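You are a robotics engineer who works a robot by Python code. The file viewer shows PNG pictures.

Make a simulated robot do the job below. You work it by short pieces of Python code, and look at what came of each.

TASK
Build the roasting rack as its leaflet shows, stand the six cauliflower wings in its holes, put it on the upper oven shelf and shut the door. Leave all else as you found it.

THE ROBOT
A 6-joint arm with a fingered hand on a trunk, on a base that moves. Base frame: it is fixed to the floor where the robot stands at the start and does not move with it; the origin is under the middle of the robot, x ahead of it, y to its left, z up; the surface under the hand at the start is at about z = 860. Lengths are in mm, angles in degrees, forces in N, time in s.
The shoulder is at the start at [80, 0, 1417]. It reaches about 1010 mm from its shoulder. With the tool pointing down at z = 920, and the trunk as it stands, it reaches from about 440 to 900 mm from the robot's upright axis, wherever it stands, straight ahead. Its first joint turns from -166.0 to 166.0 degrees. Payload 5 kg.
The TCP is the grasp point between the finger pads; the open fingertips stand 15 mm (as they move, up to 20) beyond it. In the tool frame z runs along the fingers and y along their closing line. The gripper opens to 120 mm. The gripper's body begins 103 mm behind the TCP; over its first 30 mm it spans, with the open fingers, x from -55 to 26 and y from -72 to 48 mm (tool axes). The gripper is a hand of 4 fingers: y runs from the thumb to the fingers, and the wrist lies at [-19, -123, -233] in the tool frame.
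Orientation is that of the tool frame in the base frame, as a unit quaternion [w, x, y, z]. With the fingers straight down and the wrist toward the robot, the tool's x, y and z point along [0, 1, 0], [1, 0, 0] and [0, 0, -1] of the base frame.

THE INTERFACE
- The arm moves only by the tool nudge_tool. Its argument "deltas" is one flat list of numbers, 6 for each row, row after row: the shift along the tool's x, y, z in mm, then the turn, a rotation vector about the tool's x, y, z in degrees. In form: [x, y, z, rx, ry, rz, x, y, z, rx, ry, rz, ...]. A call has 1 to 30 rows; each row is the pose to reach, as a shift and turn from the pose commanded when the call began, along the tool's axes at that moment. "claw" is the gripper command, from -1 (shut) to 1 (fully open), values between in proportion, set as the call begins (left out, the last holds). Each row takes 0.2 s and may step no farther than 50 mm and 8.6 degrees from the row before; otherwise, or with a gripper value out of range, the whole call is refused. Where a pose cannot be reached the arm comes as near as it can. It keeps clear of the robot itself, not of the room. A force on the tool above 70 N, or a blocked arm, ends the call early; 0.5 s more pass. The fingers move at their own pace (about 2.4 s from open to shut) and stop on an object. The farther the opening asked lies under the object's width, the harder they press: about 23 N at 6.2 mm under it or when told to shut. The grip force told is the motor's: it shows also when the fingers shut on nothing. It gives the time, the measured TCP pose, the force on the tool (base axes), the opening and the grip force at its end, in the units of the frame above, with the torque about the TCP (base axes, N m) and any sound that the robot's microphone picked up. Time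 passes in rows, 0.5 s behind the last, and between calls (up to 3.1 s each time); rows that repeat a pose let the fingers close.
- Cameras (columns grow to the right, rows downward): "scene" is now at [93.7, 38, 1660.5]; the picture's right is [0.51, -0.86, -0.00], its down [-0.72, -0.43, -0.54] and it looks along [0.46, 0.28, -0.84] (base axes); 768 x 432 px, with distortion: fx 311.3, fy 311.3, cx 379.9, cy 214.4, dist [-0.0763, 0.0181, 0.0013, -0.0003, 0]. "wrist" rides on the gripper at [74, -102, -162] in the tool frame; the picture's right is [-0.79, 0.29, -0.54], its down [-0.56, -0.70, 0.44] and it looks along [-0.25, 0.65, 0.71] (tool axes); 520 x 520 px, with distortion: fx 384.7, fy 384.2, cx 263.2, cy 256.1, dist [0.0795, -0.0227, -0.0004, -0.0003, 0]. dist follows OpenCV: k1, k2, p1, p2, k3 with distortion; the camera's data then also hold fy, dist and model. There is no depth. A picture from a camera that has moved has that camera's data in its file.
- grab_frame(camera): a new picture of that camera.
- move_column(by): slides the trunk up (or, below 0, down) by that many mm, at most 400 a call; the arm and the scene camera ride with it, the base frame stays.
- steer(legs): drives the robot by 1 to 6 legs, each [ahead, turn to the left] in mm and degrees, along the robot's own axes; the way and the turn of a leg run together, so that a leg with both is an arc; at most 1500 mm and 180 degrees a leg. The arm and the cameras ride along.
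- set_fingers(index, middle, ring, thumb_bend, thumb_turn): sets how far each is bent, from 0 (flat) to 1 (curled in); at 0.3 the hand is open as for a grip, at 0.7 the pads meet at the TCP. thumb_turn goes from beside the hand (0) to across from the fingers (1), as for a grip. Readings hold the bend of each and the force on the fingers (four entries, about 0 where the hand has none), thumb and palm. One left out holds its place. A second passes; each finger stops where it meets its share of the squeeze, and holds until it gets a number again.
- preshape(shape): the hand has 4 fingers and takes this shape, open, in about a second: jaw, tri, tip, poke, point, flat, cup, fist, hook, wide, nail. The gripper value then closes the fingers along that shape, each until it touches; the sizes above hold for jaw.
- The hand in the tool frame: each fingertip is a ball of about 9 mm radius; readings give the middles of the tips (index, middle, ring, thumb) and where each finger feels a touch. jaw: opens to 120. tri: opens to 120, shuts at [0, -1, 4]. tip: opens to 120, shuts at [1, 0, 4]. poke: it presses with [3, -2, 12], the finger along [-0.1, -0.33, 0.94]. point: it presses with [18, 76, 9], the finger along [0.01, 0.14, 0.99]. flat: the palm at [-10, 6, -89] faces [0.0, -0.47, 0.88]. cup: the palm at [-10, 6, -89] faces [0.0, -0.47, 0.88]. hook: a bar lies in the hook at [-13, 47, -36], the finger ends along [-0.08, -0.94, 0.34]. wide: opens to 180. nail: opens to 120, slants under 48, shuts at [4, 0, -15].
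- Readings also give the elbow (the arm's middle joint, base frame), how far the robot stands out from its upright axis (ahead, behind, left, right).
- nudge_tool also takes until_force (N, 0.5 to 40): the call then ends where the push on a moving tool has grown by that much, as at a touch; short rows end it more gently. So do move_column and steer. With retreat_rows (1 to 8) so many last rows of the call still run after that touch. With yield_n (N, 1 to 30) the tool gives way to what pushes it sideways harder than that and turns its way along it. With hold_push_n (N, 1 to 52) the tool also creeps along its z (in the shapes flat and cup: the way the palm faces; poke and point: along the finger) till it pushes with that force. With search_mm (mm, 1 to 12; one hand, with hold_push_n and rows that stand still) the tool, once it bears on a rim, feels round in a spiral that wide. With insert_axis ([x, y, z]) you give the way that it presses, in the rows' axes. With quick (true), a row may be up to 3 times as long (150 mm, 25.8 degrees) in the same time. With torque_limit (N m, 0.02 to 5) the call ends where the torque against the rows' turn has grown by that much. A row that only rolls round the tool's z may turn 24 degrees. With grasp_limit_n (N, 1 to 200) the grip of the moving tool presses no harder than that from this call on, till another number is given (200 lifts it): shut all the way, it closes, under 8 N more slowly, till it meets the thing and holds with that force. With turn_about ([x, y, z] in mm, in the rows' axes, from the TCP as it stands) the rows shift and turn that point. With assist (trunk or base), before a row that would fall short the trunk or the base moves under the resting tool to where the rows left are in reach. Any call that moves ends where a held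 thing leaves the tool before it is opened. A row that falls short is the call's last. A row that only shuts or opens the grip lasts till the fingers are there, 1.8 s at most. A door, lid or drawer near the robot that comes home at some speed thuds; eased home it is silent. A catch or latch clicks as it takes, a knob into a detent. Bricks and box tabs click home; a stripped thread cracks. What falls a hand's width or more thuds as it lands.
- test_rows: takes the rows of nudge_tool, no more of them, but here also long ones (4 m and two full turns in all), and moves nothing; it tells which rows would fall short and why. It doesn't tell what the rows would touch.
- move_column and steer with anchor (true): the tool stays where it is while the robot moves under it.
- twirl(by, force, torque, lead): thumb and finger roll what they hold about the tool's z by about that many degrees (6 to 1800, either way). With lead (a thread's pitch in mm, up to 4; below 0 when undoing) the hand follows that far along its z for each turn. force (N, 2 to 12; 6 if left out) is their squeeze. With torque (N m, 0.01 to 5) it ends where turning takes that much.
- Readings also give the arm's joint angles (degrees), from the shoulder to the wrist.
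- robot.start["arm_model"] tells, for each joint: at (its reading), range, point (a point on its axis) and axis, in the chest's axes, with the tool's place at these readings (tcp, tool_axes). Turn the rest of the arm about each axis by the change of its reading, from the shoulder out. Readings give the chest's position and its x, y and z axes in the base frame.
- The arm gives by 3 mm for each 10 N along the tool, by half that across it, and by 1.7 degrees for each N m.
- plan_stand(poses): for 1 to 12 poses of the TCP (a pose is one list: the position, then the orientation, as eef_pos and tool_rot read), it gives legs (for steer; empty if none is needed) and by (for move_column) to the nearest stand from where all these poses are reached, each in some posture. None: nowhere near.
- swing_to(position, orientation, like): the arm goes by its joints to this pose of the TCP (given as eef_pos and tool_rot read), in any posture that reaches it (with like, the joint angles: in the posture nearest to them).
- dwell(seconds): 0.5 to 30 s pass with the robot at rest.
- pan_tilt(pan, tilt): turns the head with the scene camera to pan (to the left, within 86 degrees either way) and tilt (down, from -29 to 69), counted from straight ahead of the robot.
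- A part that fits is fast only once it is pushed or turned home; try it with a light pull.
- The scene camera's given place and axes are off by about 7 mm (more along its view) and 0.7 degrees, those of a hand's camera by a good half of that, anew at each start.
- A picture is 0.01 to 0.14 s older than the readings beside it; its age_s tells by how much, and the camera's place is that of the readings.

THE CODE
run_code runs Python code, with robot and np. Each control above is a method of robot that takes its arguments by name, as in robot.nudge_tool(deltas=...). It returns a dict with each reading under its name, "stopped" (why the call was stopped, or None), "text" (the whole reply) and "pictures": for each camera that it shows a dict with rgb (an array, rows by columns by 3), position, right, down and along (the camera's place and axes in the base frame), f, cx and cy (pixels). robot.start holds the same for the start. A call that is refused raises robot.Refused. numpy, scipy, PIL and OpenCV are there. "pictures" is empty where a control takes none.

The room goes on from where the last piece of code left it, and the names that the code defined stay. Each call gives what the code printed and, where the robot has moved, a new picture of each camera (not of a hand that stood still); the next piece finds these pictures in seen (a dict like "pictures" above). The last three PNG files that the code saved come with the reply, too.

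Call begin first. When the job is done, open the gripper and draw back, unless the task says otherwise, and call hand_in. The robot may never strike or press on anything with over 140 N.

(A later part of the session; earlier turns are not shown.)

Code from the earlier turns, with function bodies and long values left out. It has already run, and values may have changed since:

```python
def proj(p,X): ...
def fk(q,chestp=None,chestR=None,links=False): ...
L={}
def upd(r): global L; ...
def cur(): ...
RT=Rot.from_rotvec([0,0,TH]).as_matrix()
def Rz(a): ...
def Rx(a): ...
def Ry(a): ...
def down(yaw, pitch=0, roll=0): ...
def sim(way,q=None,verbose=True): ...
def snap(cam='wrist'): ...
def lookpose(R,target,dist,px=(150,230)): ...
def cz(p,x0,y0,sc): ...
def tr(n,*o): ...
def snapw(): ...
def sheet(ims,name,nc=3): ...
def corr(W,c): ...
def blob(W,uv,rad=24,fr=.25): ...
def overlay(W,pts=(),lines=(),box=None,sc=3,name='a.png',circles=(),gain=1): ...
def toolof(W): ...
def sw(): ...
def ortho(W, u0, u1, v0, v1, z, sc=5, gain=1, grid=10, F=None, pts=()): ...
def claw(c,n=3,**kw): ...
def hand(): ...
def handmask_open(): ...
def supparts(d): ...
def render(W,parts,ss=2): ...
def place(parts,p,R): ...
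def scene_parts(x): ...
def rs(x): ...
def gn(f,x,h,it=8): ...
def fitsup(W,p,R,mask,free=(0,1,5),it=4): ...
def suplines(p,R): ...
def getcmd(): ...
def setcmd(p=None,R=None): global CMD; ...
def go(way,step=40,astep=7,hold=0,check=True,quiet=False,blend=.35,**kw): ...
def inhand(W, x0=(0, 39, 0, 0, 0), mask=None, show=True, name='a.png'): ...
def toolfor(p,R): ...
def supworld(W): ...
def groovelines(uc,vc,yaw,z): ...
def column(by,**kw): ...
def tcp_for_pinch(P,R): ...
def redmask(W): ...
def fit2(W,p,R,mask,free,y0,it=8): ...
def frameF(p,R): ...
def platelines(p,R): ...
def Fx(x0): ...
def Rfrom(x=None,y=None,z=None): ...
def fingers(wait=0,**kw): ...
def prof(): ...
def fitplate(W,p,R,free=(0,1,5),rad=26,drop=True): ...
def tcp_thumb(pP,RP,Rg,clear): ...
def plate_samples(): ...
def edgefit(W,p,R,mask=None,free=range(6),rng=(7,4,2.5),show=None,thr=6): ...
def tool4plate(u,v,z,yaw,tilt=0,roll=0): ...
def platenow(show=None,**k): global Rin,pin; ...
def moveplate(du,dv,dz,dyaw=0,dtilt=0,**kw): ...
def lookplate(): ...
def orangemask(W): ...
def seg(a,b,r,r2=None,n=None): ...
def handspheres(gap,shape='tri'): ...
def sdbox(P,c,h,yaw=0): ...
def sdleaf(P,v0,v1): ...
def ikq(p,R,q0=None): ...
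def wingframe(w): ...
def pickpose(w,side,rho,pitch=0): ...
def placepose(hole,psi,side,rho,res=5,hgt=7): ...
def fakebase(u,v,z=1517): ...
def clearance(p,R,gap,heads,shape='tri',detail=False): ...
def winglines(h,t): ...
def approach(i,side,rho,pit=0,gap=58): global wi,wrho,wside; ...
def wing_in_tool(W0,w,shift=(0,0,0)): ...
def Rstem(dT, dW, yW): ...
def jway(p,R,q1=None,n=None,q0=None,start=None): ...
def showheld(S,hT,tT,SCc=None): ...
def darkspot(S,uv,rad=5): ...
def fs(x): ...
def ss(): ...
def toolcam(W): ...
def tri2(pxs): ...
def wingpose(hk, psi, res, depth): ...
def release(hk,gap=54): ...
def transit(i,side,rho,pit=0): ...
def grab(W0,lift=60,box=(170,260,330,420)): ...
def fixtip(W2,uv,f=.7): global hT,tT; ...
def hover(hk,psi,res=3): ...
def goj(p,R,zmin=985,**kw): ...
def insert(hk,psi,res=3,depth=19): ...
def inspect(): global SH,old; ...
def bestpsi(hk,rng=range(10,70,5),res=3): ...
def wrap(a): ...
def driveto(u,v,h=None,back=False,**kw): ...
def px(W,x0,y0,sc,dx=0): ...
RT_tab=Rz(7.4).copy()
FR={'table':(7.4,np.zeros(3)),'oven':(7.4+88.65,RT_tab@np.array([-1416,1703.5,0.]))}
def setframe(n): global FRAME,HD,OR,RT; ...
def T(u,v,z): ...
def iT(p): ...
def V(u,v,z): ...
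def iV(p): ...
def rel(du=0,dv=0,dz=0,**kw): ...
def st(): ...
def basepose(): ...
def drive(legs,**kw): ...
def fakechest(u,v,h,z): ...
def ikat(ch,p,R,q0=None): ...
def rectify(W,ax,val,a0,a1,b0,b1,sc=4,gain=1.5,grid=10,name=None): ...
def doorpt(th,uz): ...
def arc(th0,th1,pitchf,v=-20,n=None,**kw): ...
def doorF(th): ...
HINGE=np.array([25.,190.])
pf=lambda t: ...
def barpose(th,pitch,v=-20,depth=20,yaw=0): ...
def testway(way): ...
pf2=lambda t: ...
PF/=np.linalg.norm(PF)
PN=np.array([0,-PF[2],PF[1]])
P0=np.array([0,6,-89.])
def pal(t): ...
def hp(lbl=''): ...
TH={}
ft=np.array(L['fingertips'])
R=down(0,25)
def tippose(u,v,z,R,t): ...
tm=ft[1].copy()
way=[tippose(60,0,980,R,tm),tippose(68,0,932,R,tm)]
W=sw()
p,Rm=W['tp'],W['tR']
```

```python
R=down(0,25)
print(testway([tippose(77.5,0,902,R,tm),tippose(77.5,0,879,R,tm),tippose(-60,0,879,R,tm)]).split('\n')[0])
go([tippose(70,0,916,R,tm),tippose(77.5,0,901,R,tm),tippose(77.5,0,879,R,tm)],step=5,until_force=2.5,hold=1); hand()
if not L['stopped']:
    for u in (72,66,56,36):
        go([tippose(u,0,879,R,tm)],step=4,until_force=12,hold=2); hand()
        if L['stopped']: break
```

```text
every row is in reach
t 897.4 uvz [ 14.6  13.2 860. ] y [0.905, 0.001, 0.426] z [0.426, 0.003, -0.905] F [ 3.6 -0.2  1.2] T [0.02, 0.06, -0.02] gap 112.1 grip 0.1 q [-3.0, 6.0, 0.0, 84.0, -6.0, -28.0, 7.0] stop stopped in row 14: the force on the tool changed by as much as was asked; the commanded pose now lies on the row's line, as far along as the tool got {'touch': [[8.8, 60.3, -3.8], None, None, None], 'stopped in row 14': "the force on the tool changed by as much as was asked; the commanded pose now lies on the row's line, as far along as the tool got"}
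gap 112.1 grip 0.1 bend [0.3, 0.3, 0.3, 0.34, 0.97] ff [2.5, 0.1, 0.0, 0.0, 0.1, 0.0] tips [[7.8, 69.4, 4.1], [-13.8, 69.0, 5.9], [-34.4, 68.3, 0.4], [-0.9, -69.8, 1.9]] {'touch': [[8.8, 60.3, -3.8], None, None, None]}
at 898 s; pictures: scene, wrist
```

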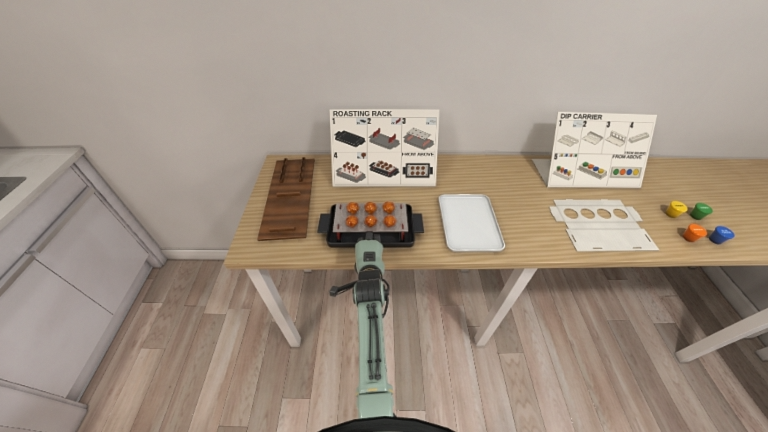

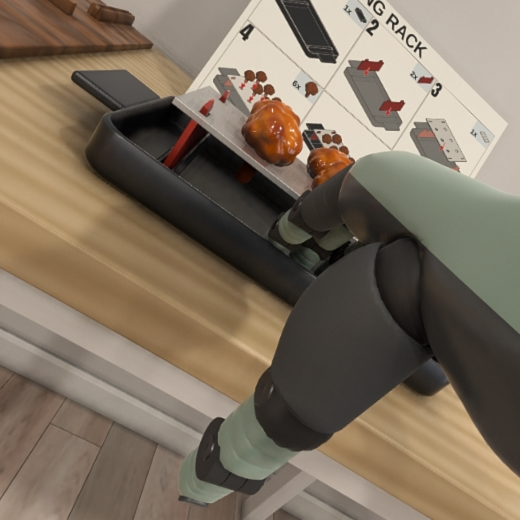

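```python
go([tippose(81,0,880,R,tm)],step=3,until_force=4,hold=1); hand()
if not L['stopped']:
    for u in (76,70,60,40):
        go([tippose(u,0,880,R,tm)],step=4,until_force=12,hold=2); hand()
        if L['stopped']: break
```

```text
t 900.9 uvz [ 17.5  15.5 862.3] y [0.9, -0.005, 0.437] z [0.437, 0.006, -0.9] F [3.7 0.4 3.4] T [0.04, -0.02, -0.05] gap 111.6 grip 0.0 q [-3.0, 7.0, 0.0, 83.0, -6.0, -27.0, 8.0] stop stopped in row 3: the force on the tool changed by as much as was asked; the commanded pose now lies on the row's line, as far along as the tool got {'touch': [[7.4, 54.2, -3.9], [-14.2, 87.4, -17.2], None, None], 'stopped in row 3': "the force on the tool changed by as much as was asked; the commanded pose now lies on the row's line, as far along as the tool got"}
gap 111.6 grip 0.0 bend [0.35, 0.3, 0.3, 0.34, 0.97] ff [6.8, 2.0, 0.1, 0.1, 0.0, 0.0] tips [[6.5, 60.8, 6.5], [-13.8, 67.8, 4.5], [-34.4, 68.3, 0.4], [-0.9, -69.8, 1.9]] {'touch': [[7.4, 54.2, -3.9], [-14.2, 87.4, -17.2], None, None]}
at 901 s; pictures: scene, wrist
```

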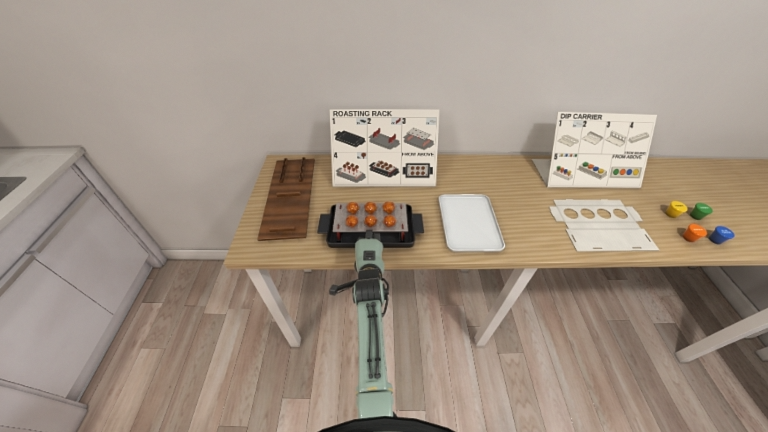

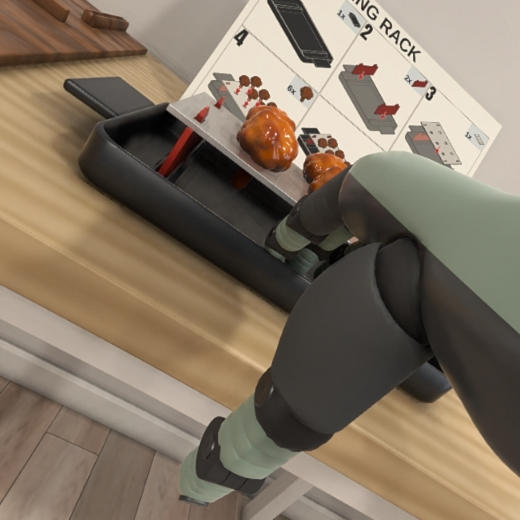

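```python
fingers(wait=1.5,index=.35,middle=.36,ring=.36); hand(); st()
p,Rm=cur(); print([iT(p+Rm@np.array(t)) for t in L['fingertips']])
W=sw()
overlay(W,lines=[[T(66.5,-140,888.5),T(66.5,140,888.5)],[T(90,-125,918.4),T(90,125,918.4)],[T(0,-140,860),T(0,140,860)]],box=(40,60,400,360),sc=3.5,gain=1.7);
```

```text
gap 117.0 grip 2.4 bend [0.35, 0.38, 0.36, 0.34, 0.97] ff [1.6, 2.5, 0.3, 0.0, 0.1, 0.0] tips [[7.5, 61.6, 5.8], [-13.8, 56.9, 6.2], [-36.1, 61.3, 0.6], [-0.9, -69.8, 1.9]] {'touch': [[6.5, 54.1, -5.7], [-13.5, 50.5, 2.8], None, None]}
t 905.8 uvz [ 18.3  14.9 861.2] y [0.902, -0.001, 0.433] z [0.433, 0.006, -0.902] F [3.9 0.1 0.5] T [0.05, 0.07, 0.04] gap 117.0 grip 2.4 q [-3.0, 7.0, 0.0, 83.0, -6.0, -28.0, 7.0] stop None {'touch': [[6.5, 54.1, -5.7], [-13.5, 50.5, 2.8], None, None]}
[array([ 76.3,  22.3, 882.7]), array([ 72.3,   1.1, 880.1]), array([ 73.9, -21.3, 887. ]), array([-43.8,  14.1, 829.3])]
at 906 s; pictures: scene, wrist, a.png
```

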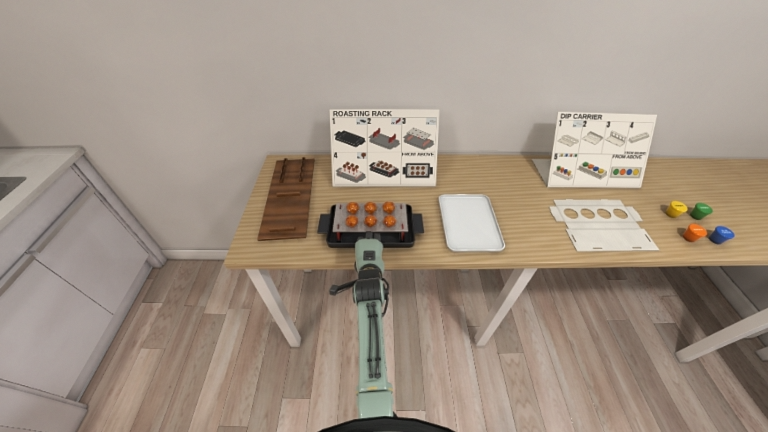

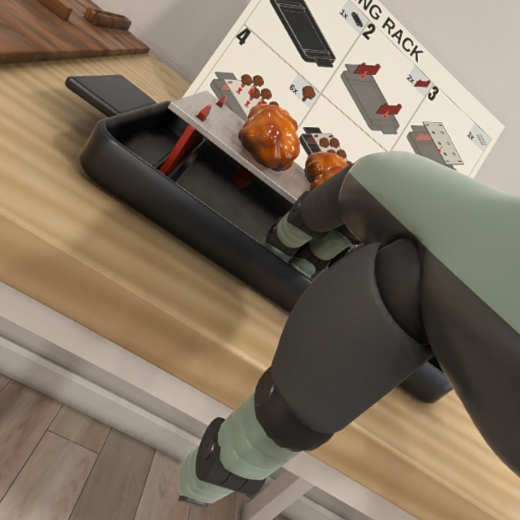

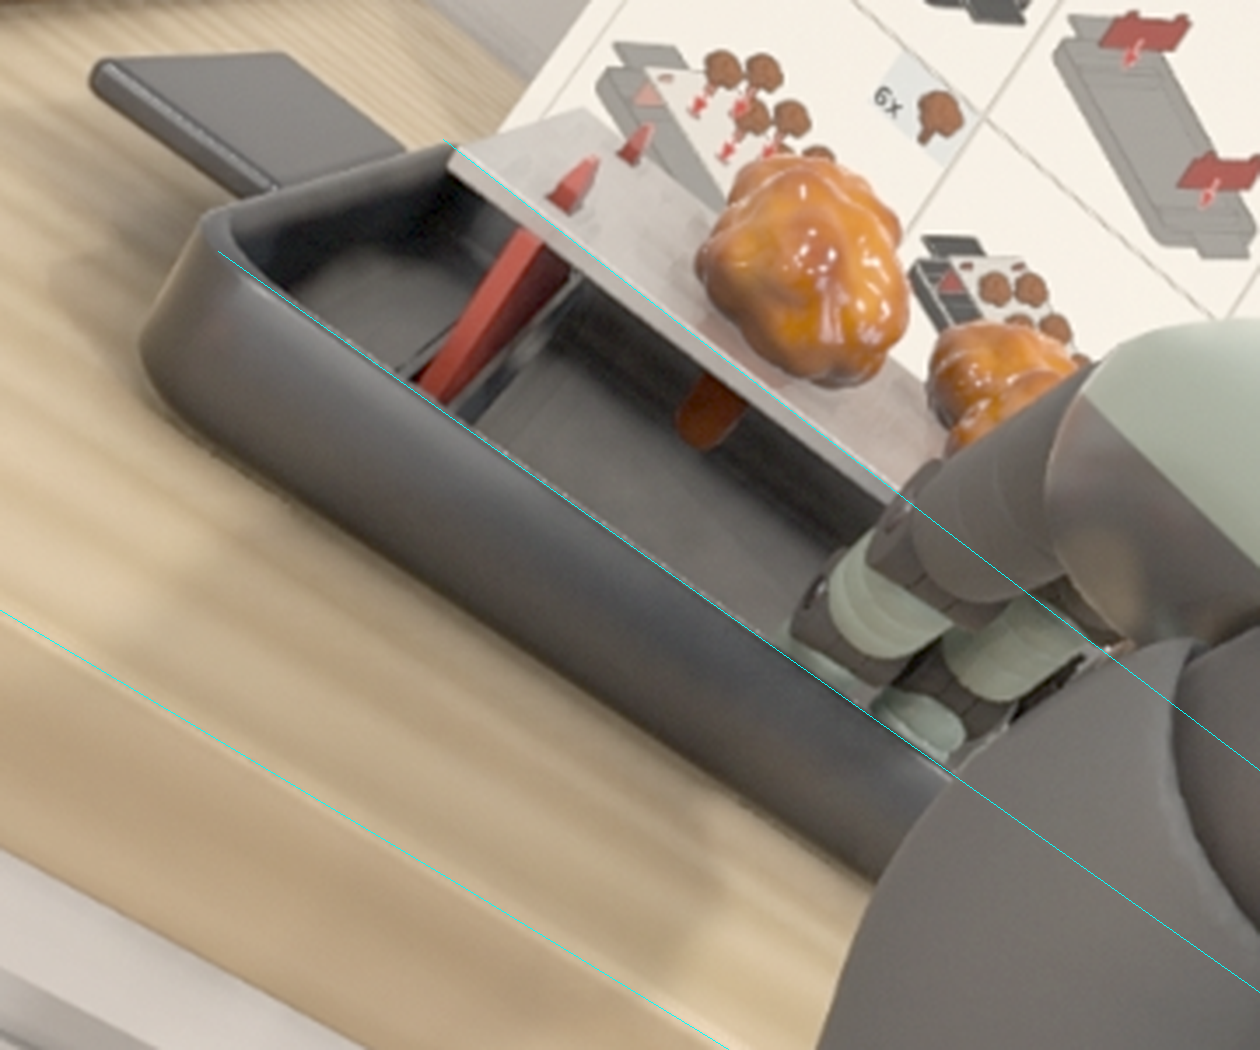

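```python
setcmd()
for d in (10,20,30):
    rel(-d,0,0,step=4,until_force=8,hold=2); hand()
    if L['stopped']: break
W=sw()
def traylines(u0,v0=0,z0=860,yaw=0):
    c,s=np.cos(np.radians(yaw)),np.sin(np.radians(yaw))
    f=lambda a,b,z:T(u0+a*c-b*s,v0+a*s+b*c,z0+z)
    return [[f(4,-135,28.5),f(4,135,28.5)],[f(27.5,-125,58.4),f(27.5,125,58.4),f(159.5,125,58.4),f(159.5,-125,58.4),f(27.5,-125,58.4)],[f(50,149,28.5),f(50,183,28.5),f(137,183,28.5),f(137,149,28.5)],[f(50,-149,28.5),f(50,-183,28.5),f(137,-183,28.5),f(137,-149,28.5)]]
overlay(W,lines=traylines(1)+[[T(0,-140,860),T(0,140,860)]],sc=2.2,gain=1.7);
```

```text
t 907.3 uvz [  9.3  15.2 862. ] y [0.902, -0.001, 0.433] z [0.433, 0.006, -0.902] F [ 4.5 -0.2  0.6] T [0.01, 0.11, 0.01] gap 116.8 grip 2.0 q [-3.0, 6.0, 0.0, 85.0, -6.0, -28.0, 7.0] stop None {'touch': [[10.1, 54.0, -5.3], [-14.3, 49.6, 2.6], None, None]}
gap 116.8 grip 2.0 bend [0.35, 0.38, 0.36, 0.34, 0.97] ff [0.8, 3.0, 0.3, 0.0, 0.0, 0.0] tips [[8.6, 60.8, 3.7], [-13.8, 56.9, 6.2], [-36.1, 61.3, 0.6], [-0.9, -69.8, 1.9]] {'touch': [[10.1, 54.0, -5.3], [-14.3, 49.6, 2.6], None, None]}
t 909.2 uvz [-12.4  15.1 863. ] y [0.901, 0.0, 0.434] z [0.434, 0.008, -0.901] F [ 5.8 -0.3  1.5] T [0.05, 0.04, 0.01] gap 115.1 grip 3.0 q [-4.0, 3.0, 0.0, 88.0, -6.0, -28.0, 7.0] stop None {'touch': [[5.7, 53.2, -5.1], [-14.1, 49.9, 2.6], [-33.9, 52.5, -3.9], None]}
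gap 115.1 grip 3.0 bend [0.36, 0.38, 0.37, 0.34, 0.97] ff [3.1, 1.8, 1.0, 0.0, 0.0, 0.0] tips [[5.2, 59.8, 5.2], [-14.5, 55.6, 6.1], [-33.7, 60.5, -0.8], [-0.9, -69.8, 1.9]] {'touch': [[5.7, 53.2, -5.1], [-14.1, 49.9, 2.6], [-33.9, 52.5, -3.9], None]}
t 911.7 uvz [-40.5  14.6 863.5] y [0.902, -0.001, 0.433] z [0.433, 0.006, -0.902] F [5.8 0.5 0.9] T [0.01, 0.08, 0.01] gap 115.8 grip 3.0 q [-4.0, -2.0, 0.0, 93.0, -6.0, -29.0, 8.0] stop None {'touch': [[9.1, 52.8, -4.1], [-14.1, 49.6, 2.7], None, None]}
gap 115.8 grip 3.0 bend [0.36, 0.38, 0.36, 0.34, 0.97] ff [2.9, 2.5, 0.2, 0.1, 0.1, 0.0] tips [[8.8, 60.6, 5.3], [-13.6, 56.8, 5.5], [-35.3, 61.0, -0.1], [-0.9, -69.8, 1.9]] {'touch': [[9.1, 52.8, -4.1], [-14.1, 49.6, 2.7], None, None]}
at 912 s; pictures: scene, wrist, a.png
```

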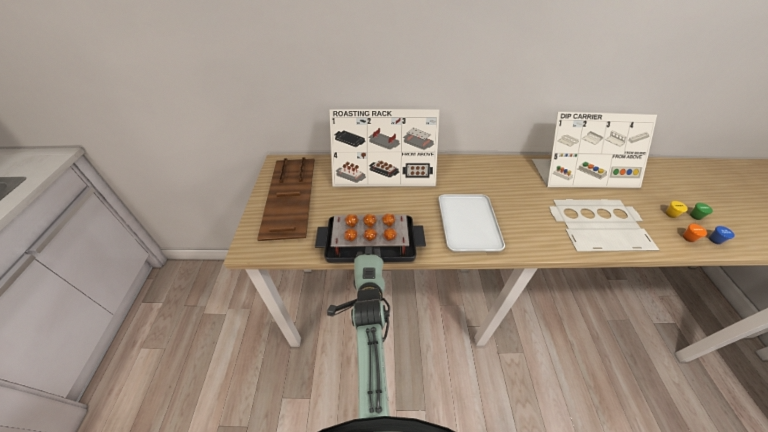

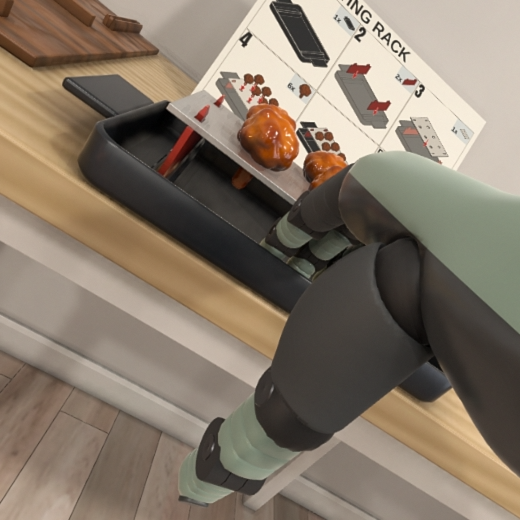

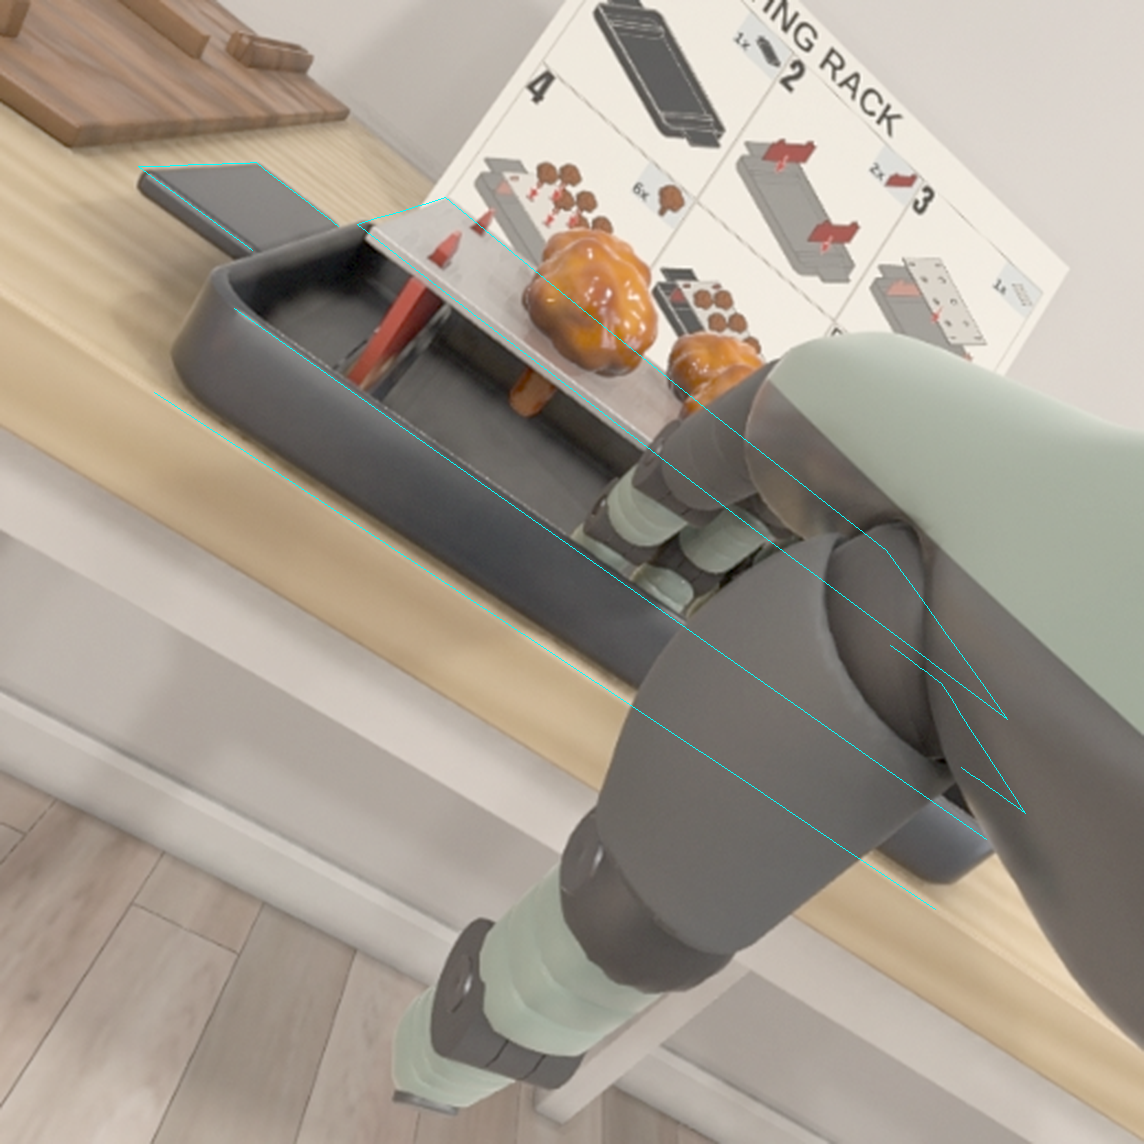

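```python
for d,dz in ((25,0),(15,.5),(12,1)):
    rel(-d,0,dz,step=3,until_force=8,hold=2); hand()
    if L['stopped']: break
rel(3.5,0,0,step=2,hold=1); hand()
W=sw()
overlay(W,lines=traylines(-50)+[[T(0,-140,860),T(0,140,860)]],sc=2.2,gain=1.7);
```

```text
t 914.4 uvz [-66.9  16.1 863.3] y [0.901, -0.001, 0.434] z [0.434, 0.005, -0.901] F [ 4.8 -0.7  1.2] T [0.0, 0.04, 0.0] gap 118.2 grip 1.7 q [-4.0, -5.0, 0.0, 97.0, -7.0, -29.0, 9.0] stop None {'touch': [None, [-13.8, 50.4, 2.9], None, None]}
gap 118.2 grip 1.7 bend [0.35, 0.37, 0.35, 0.34, 0.97] ff [0.0, 3.2, 0.1, 0.0, 0.1, 0.0] tips [[10.3, 62.4, 4.2], [-13.6, 56.8, 5.5], [-34.0, 63.4, -1.3], [-0.9, -69.8, 1.9]] {'touch': [None, [-13.8, 50.4, 2.9], None, None]}
t 916.5 uvz [-80.6  15.7 862.3] y [0.902, 0.001, 0.431] z [0.431, 0.005, -0.902] F [ 4.1  0.2 -0.5] T [0.06, 0.15, 0.05] gap 117.7 grip 2.9 q [-4.0, -7.0, 0.0, 99.0, -7.0, -29.0, 9.0] stop None {'touch': [[7.7, 54.4, -4.0], [-14.5, 50.3, 2.8], [-35.6, 55.3, -4.4], None]}
gap 117.7 grip 2.9 bend [0.35, 0.37, 0.36, 0.34, 0.97] ff [1.0, 3.3, 1.0, 0.1, 0.0, 0.0] tips [[7.9, 61.4, 5.1], [-14.2, 58.0, 5.2], [-35.5, 61.2, 0.3], [-0.9, -69.8, 1.9]] {'touch': [[7.7, 54.4, -4.0], [-14.5, 50.3, 2.8], [-35.6, 55.3, -4.4], None]}
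t 918.4 uvz [-91.4  16.4 863.1] y [0.902, 0.001, 0.431] z [0.431, 0.005, -0.902] F [ 5.6 -0.5 -0.1] T [-0.03, 0.14, 0.12] gap 117.9 grip 3.4 q [-4.0, -9.0, 0.0, 100.0, -8.0, -30.0, 9.0] stop None {'touch': [None, [-14.2, 51.9, 3.0], [-36.2, 55.0, -2.7], None]}
gap 117.9 grip 3.4 bend [0.35, 0.37, 0.36, 0.34, 0.97] ff [0.1, 3.6, 2.8, 0.0, 0.1, 0.1] tips [[4.4, 63.5, 3.3], [-14.2, 58.0, 5.2], [-34.8, 60.6, 1.0], [-0.9, -69.8, 1.9]] {'touch': [None, [-14.2, 51.9, 3.0], [-36.2, 55.0, -2.7], None]}
t 919.4 uvz [-90.6  15.  862.8] y [0.902, -0.001, 0.431] z [0.431, 0.005, -0.902] F [ 1.8  0.8 -0.2] T [-0.04, 0.03, 0.07] gap 116.9 grip 0.7 q [-4.0, -8.0, 0.0, 100.0, -8.0, -29.0, 9.0] stop None {'touch': [None, [-14.3, 49.4, 2.7], None, None]}
gap 116.9 grip 0.7 bend [0.35, 0.38, 0.35, 0.34, 0.97] ff [0.0, 1.8, 0.0, 0.1, 0.0, 0.1] tips [[8.3, 61.2, 5.2], [-14.4, 55.4, 6.0], [-36.2, 60.8, -0.1], [-0.9, -69.8, 1.9]] {'touch': [None, [-14.3, 49.4, 2.7], None, None]}
at 919 s; pictures: scene, wrist, a.png
```

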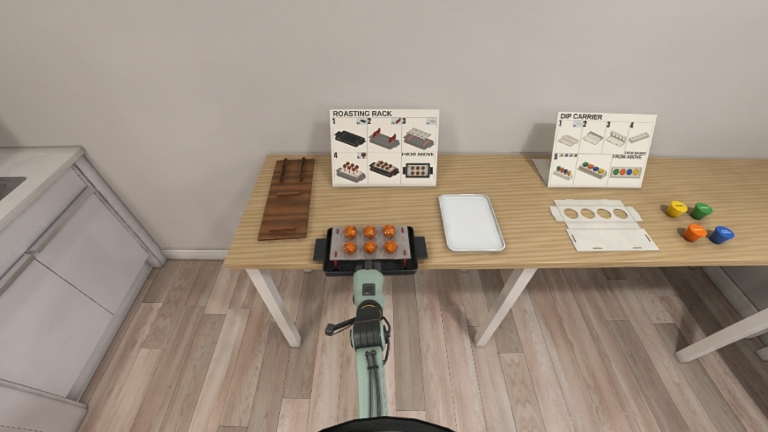

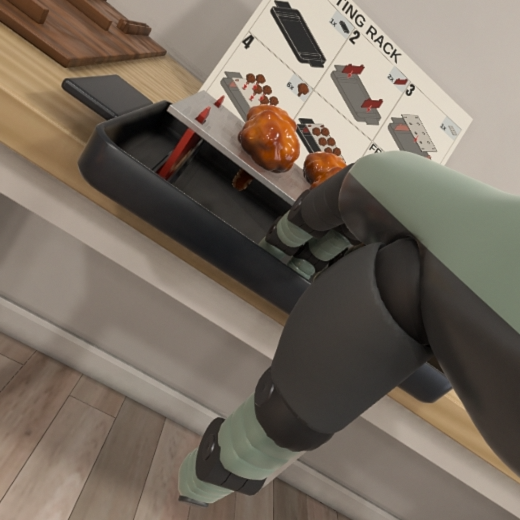

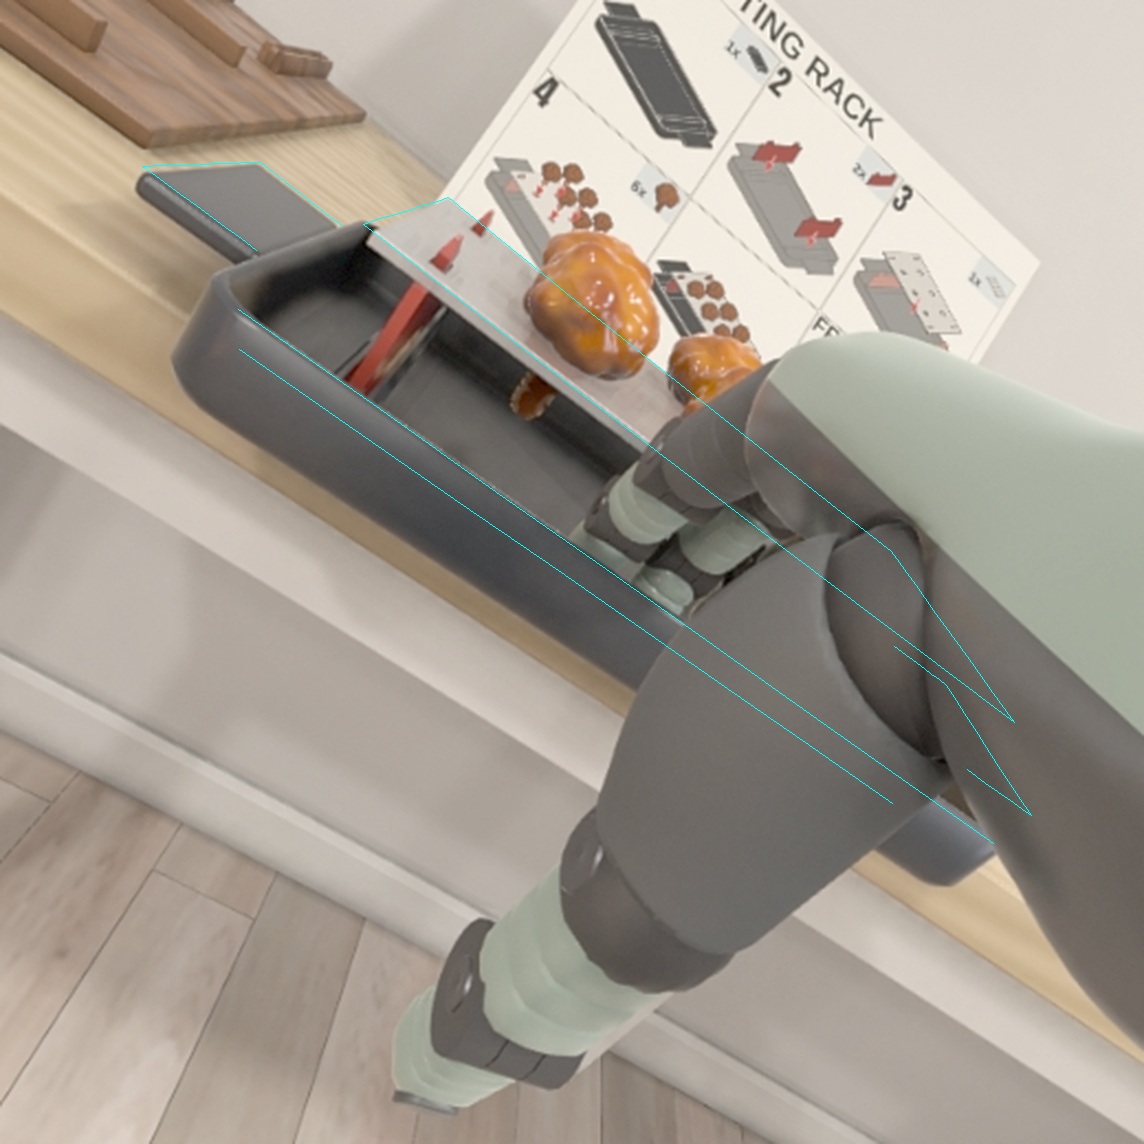

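```python
p,R=getcmd()
go([(p+V(1,0,9),R),(p+V(-1,0,20),R),(p+V(-10,0,36),R)],step=4,until_force=3); hand()
if not L['stopped']: rel(-50,0,90,hold=1)
W=sw()
overlay(W,lines=traylines(-50)+[[T(0,-140,860),T(0,140,860)]],sc=2.2,gain=1.7);
```

```text
t 922.1 uvz [-102.2   15.1  898.1] y [0.9, -0.001, 0.435] z [0.435, 0.006, -0.9] F [0.3 0.4 0.3] T [-0.05, 0.04, 0.01] gap 116.9 grip 0.0 q [-5.0, -10.0, 0.0, 108.0, -7.0, -35.0, 8.0] stop None 
gap 116.9 grip 0.0 bend [0.35, 0.4, 0.36, 0.34, 0.97] ff [0.1, 0.0, 0.0, 0.0, 0.1, 0.1] tips [[8.3, 61.2, 5.2], [-13.8, 53.6, 6.1], [-36.2, 60.8, -0.1], [-0.9, -69.8, 1.9]] {}
t 923.6 uvz [-150.8   16.1  989.9] y [0.9, -0.001, 0.435] z [0.435, 0.006, -0.9] F [-0.1  0.1  0.1] T [0.0, 0.0, 0.0] gap 116.8 grip 0.1 q [-6.0, -15.0, 0.0, 127.0, -6.0, -50.0, 7.0] stop None
at 924 s; pictures: scene, wrist, a.png
```

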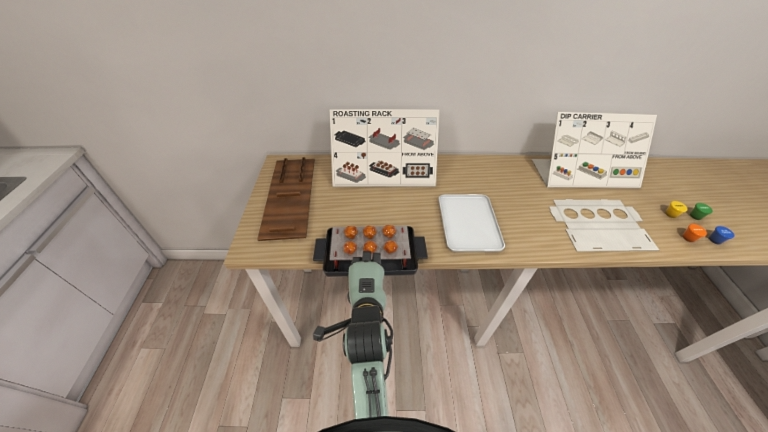

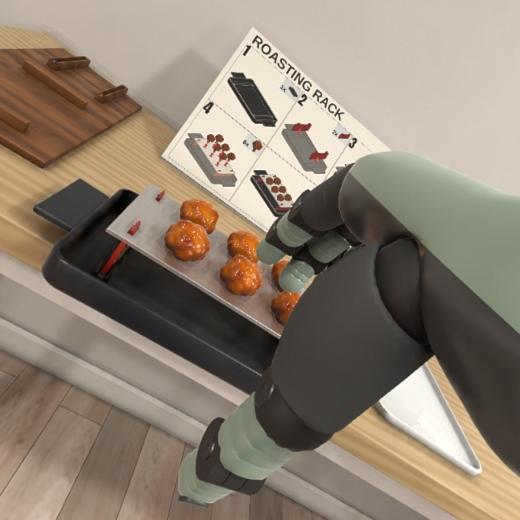

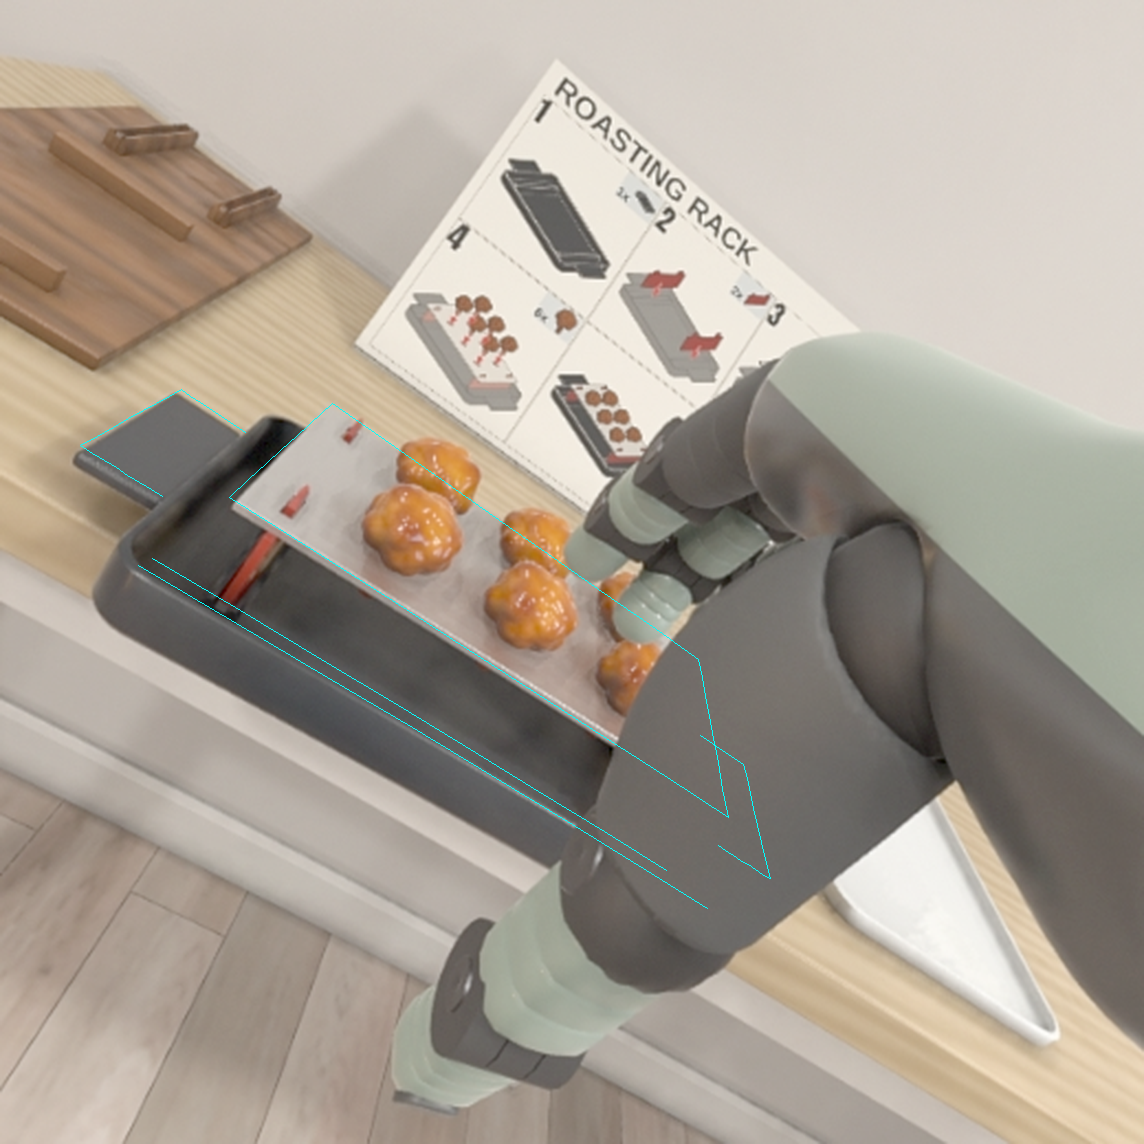

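```python
def palmup(yaw=0,al=20,roll=0):
    a=np.radians(al);f=np.array([np.cos(a),0,-np.sin(a)]);n=np.array([np.sin(a),0,np.cos(a)])
    y=PF[1]*f+PN[1]*n;z=PF[2]*f+PN[2]*n;M=np.array([np.cross(y,z),y,z]).T
    return RT@Rz(yaw)@Rx(roll)@M
def doordist(P,th=72):
    P=iT(P);d=P[...,[0,2]]-HINGE;c,s=np.cos(np.radians(-th)),np.sin(np.radians(-th))
    a=d[...,0]*c-d[...,1]*s+HINGE[0];b=d[...,0]*s+d[...,1]*c+HINGE[1]
    D=np.stack([np.maximum(np.abs(a-22.5)-22.5,0),np.maximum(np.abs(P[...,1])-450,0),np.maximum(np.abs(b-450)-262,0)],-1)
    return np.linalg.norm(D,axis=-1)
FT=np.array([-14,58,5.])
setframe('oven')
for stand in [(-775,-600,42,850),(-775,-600,42,800),(-700,-710,50,820),(-800,-450,30,880)]:
    ch=fakechest(*stand);print(stand)
    for u,z,al in [(-140,520,20),(55,520,20),(55,491,20),(55,486,34),(-40,486,34)]:
        R=palmup(0,al);p=T(u,-135,z)-R@FT
        out=[]
        for q in ikat(ch,p,R):
            pts=fk(q,*ch,True)[2];seg_=np.concatenate([np.linspace(pts[1],pts[3],12),np.linspace(pts[3],pts[5],12),np.linspace(pts[5],p,8)])
            out.append((np.round(q).astype(int).tolist(),int(doordist(seg_).min())))
        print(' ',u,z,al,out)
setframe('edge')
for stand in [(-700,-450,42,1200),(-750,-350,30,1200)]:
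    ch=fakechest(*stand);print(stand)
    for u,z,al in [(-150,845,34),(-12,845,34),(-12,851,20),(-12,900,20)]:
        R=palmup(0,al);p=T(u,-8,z)-R@FT
        print(' ',u,z,al,[np.round(q).astype(int).tolist() for q in ikat(ch,p,R)])
```

```text
(-775, -600, 42, 850)
  -140 520 20 [([-14, 18, 0, 83, -89, -56, -99], 121), ([-14, 18, 0, 83, 91, 56, 81], 121)]
  55 520 20 [([1, 41, 0, 43, -104, -43, -76], 182), ([1, 41, 0, 43, 76, 43, 104], 182)]
  55 491 20 [([1, 43, 0, 34, -111, -45, -66], 160), ([1, 43, 0, 34, 69, 45, 114], 160)]
  55 486 34 [([1, 40, 0, 52, -75, -42, -103], 188), ([1, 40, 0, 52, 105, 42, 77], 188)]
  -40 486 34 [([-6, 28, 0, 73, -69, -51, -112], 147), ([-6, 28, 0, 73, 111, 51, 68], 148)]
(-775, -600, 42, 800)
  -140 520 20 [([-14, 19, 0, 90, -84, -57, -109], 107), ([-14, 19, 0, 90, 96, 57, 71], 108)]
  55 520 20 [([1, 39, 0, 55, -93, -41, -91], 137), ([1, 39, 0, 55, 87, 41, 89], 137)]
  55 491 20 [([1, 40, 0, 49, -99, -42, -83], 135), ([1, 40, 0, 49, 81, 42, 97], 135)]
  55 486 34 [([1, 40, 0, 60, -66, -45, -114], 144), ([1, 40, 0, 60, 114, 45, 66], 144)]
  -40 486 34 [([-6, 29, 0, 80, -64, -55, -121], 116), ([-6, 29, 0, 80, 117, 55, 59], 116)]
(-700, -710, 50, 820)
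  -140 520 20 [([-18, 27, 0, 73, -91, -67, -99], 119), ([-18, 27, 0, 73, 89, 67, 81], 119)]
  55 520 20 [([-2, 47, 0, 36, -101, -53, -78], 187), ([-2, 47, 0, 36, 79, 53, 102], 188)]
  55 491 20 [([-2, 51, 0, 23, -108, -55, -67], 160), ([-2, 51, 0, 23, 72, 55, 113], 160)]
  55 486 34 [([-2, 46, 0, 45, -78, -53, -99], 195), ([-2, 46, 0, 45, 103, 53, 81], 195)]
  -40 486 34 [([-9, 35, 0, 66, -73, -62, -107], 144), ([-9, 35, 0, 66, 107, 62, 72], 144)]
(-800, -450, 30, 880)
  -140 520 20 [([-14, 4, 0, 96, -87, -44, -99], 123), ([-14, 4, 0, 96, 93, 44, 81], 123)]
  55 520 20 [([0, 28, 0, 62, -101, -30, -81], 155), ([0, 28, 0, 62, 79, 30, 99], 155)]
  55 491 20 [([0, 29, 0, 55, -110, -32, -70], 148), ([0, 29, 0, 55, 70, 32, 110], 148)]
  55 486 34 [([0, 28, 0, 68, -63, -33, -116], 166), ([0, 28, 0, 68, 117, 33, 64], 166)]
  -40 486 34 [([-5, 15, 0, 87, -60, -41, -121], 145), ([-5, 15, 0, 87, 120, 41, 59], 145)]
(-700, -450, 42, 1200)
  -150 845 34 [[-22, 10, 0, 101, -71, -69, -117], [-22, 10, 0, 101, 109, 69, 63]]
  -12 845 34 [[-8, 21, 0, 86, -66, -56, -118], [-8, 21, 0, 86, 114, 56, 62]]
  -12 851 20 [[-8, 19, 0, 77, -91, -50, -94], [-8, 19, 0, 77, 89, 50, 86]]
  -12 900 20 [[-8, 20, 0, 84, -85, -50, -104], [-8, 20, 0, 84, 95, 50, 76]]
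(-750, -350, 30, 1200)
  -150 845 34 [[-23, 3, 0, 110, -64, -61, -123], [-23, 3, 0, 110, 116, 61, 57]]
  -12 845 34 [[-9, 16, 0, 93, -58, -48, -126], [-9, 16, 0, 93, 122, 48, 54]]
  -12 851 20 [[-10, 15, 0, 84, -88, -40, -97], [-10, 15, 0, 84, 92, 40, 83]]
  -12 900 20 [[-10, 15, 0, 91, -78, -41, -109], [-10, 15, 0, 91, 102, 41, 71]]
at 924 s; pictures: none, as the robot has not moved
```

```python
driveto(-720,-420,h=38,back=True)
column(-200)
upd(robot.pan_tilt(pan=0,tilt=40))
upd(robot.preshape(shape='jaw')); claw(-1,12); hand()
st()
R=palmup(0,34);p=T(-230,-60,900)-R@FT
q1=ikq(p,R,np.array([-22,10,0,101,-71,-69,-117.]));print(q1)
way=jway(p,R,q1=q1)
print([np.round(iT(w[0])).astype(int).tolist() for w in way[::3]])
print(testway(way[::2]+[way[-1]])[:300])
```

```text
base uv [-697.7  -31.4] head 88.4 None 
base uv [-715.3 -418. ] head 88.2 None 
base uv [-715. -418.] head 37.4 None 
chest z 1258.4 None
gap 0.0 grip 22.9 bend [0.71, 0.71, 0.71, 0.72, 1.0] ff [0.0, 0.1, 0.0, 0.0, 0.1, 0.1] tips [[9.5, 5.2, 5.2], [-14.5, 2.6, 3.5], [-35.2, 5.5, 1.1], [-2.0, -2.8, 1.3]] {}
t 945.1 uvz [-304.4  -46.9  788.5] y [0.718, 0.545, 0.434] z [0.342, 0.266, -0.901] F [0.1 0.1 0. ] T [-0.01, 0.0, -0.04] gap 0.0 grip 22.9 q [-6.0, -15.0, 0.0, 127.0, -6.0, -49.0, 7.0] stop None 
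[ -30.9   -3.9    0.   117.2  -72.5  -74.2 -117.5]
[[-300, -53, 783], [-284, -71, 778], [-268, -87, 787], [-254, -97, 810], [-246, -100, 843], [-245, -96, 882], [-253, -84, 923]]
every row is in reach
fingertips at the last pose, as now bent (base frame): [[54.0, 244.0, 947.0], [50.0, 268.0, 948.0], [46.0, 288.0, 944.0], [46.0, 255.0, 951.0]]
at 945 s; pictures: scene, wrist
```

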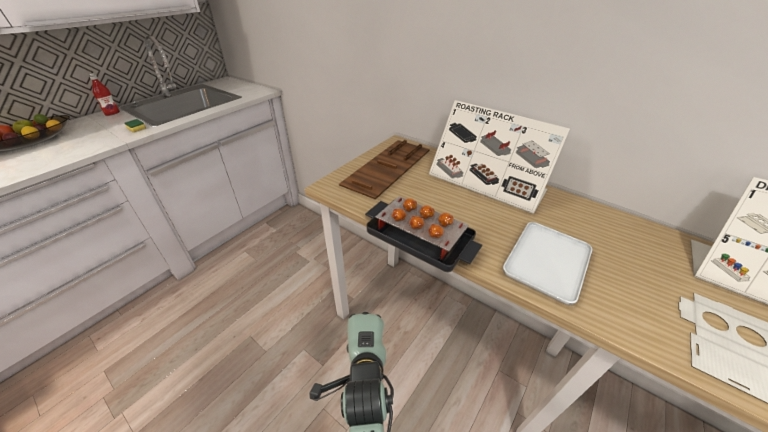

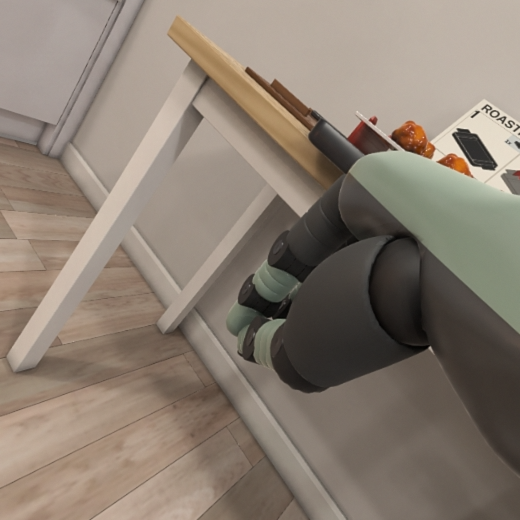

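```python
go(way)
fingers(wait=2,index=.38,middle=.38,ring=.40); hand()
for k in range(3):
    upd(robot.dwell(seconds=2)); hp()
def tipsw(): 
    p,R=cur();return np.array([iT(p+R@np.array(t)) for t in L['fingertips']])
print(tipsw())
```

```text
t 954.4 uvz [-260.7  -73.1  948.5] y [0.464, 0.005, -0.886] z [0.886, -0.003, 0.464] F [0.7 0.4 0.4] T [0.01, -0.01, -0.01] gap 0.0 grip 23.0 q [-31.0, -4.0, 0.0, 117.0, -72.0, -74.0, -117.0] stop None 
gap 24.6 grip 0.1 bend [0.38, 0.38, 0.4, 0.84, 1.0] ff [0.0, 0.0, 0.0, 0.1, 0.0, 0.1] tips [[7.5, 57.5, 5.5], [-14.0, 56.6, 4.9], [-35.6, 54.8, 0.8], [3.7, 18.8, -8.8]] {}
 bend [0.38, 0.38, 0.4, 0.84, 1.0] ff [0.0, 0.0, 0.0, 0.0, 0.1, 0.0] xfn [[8, 90, 59], [-14, 89, 59], [-36, 85, 56], [4, 49, 65]] touch 
 bend [0.38, 0.38, 0.4, 0.84, 1.0] ff [0.0, 0.1, 0.1, 0.0, 0.0, 0.0] xfn [[8, 90, 59], [-14, 89, 59], [-36, 85, 56], [4, 49, 65]] touch 
 bend [0.38, 0.38, 0.4, 0.84, 1.0] ff [0.1, 0.1, 0.1, 0.0, 0.1, 0.1] xfn [[8, 90, 59], [-14, 89, 59], [-36, 85, 56], [4, 49, 65]] touch 
[[-228.7  -80.7  899.9]
 [-229.7  -59.2  900.6]
 [-234.2  -37.6  900.5]
 [-259.4  -77.1  927.5]]
at 964 s; pictures: scene, wrist
```

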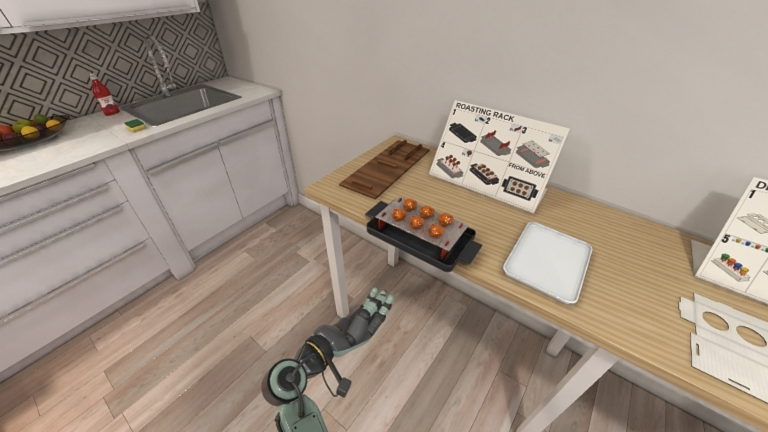

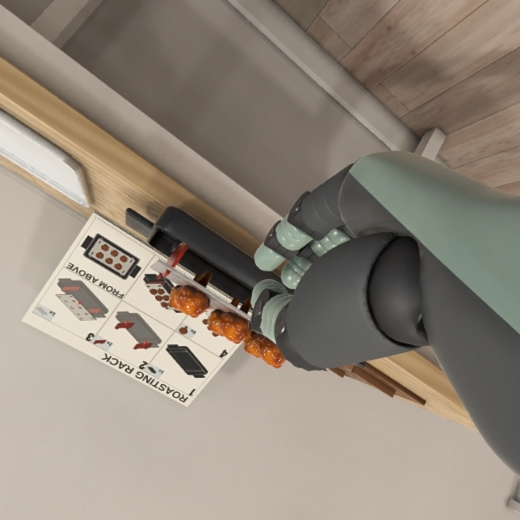

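```python
fingers(wait=2,thumb_bend=.7,thumb_turn=1); hp()
for k in range(2):
    upd(robot.dwell(seconds=2)); hp()
print(tipsw())
W=sw(); S=ss(); u,v=proj(S,cur()[0])[0].astype(int)
sheet([overlay(W,box=(200,170,400,400),sc=3.5,name=None,gain=1.4),overlay(S,box=(u-60,v-50,u+40,v+65),sc=7,name=None,gain=1.4)],'a.png',2)
```

```text
bend [0.38, 0.38, 0.4, 0.73, 1.0] ff [0.0, 0.0, 0.1, 0.0, 0.0, 0.1] xfn [[8, 90, 59], [-14, 89, 59], [-36, 85, 56], [2, 30, 88]] touch 
 bend [0.38, 0.38, 0.4, 0.73, 1.0] ff [0.0, 0.0, 0.0, 0.1, 0.1, 0.0] xfn [[8, 90, 59], [-14, 89, 59], [-36, 85, 56], [2, 30, 88]] touch 
 bend [0.38, 0.38, 0.4, 0.73, 1.0] ff [0.0, 0.0, 0.0, 0.0, 0.0, 0.1] xfn [[8, 90, 59], [-14, 89, 59], [-36, 85, 56], [2, 30, 88]] touch 
[[-228.7  -80.7  899.9]
 [-229.7  -59.2  900.6]
 [-234.2  -37.6  900.5]
 [-262.1  -75.1  957.7]]
at 971 s; pictures: scene, wrist, a.png
```

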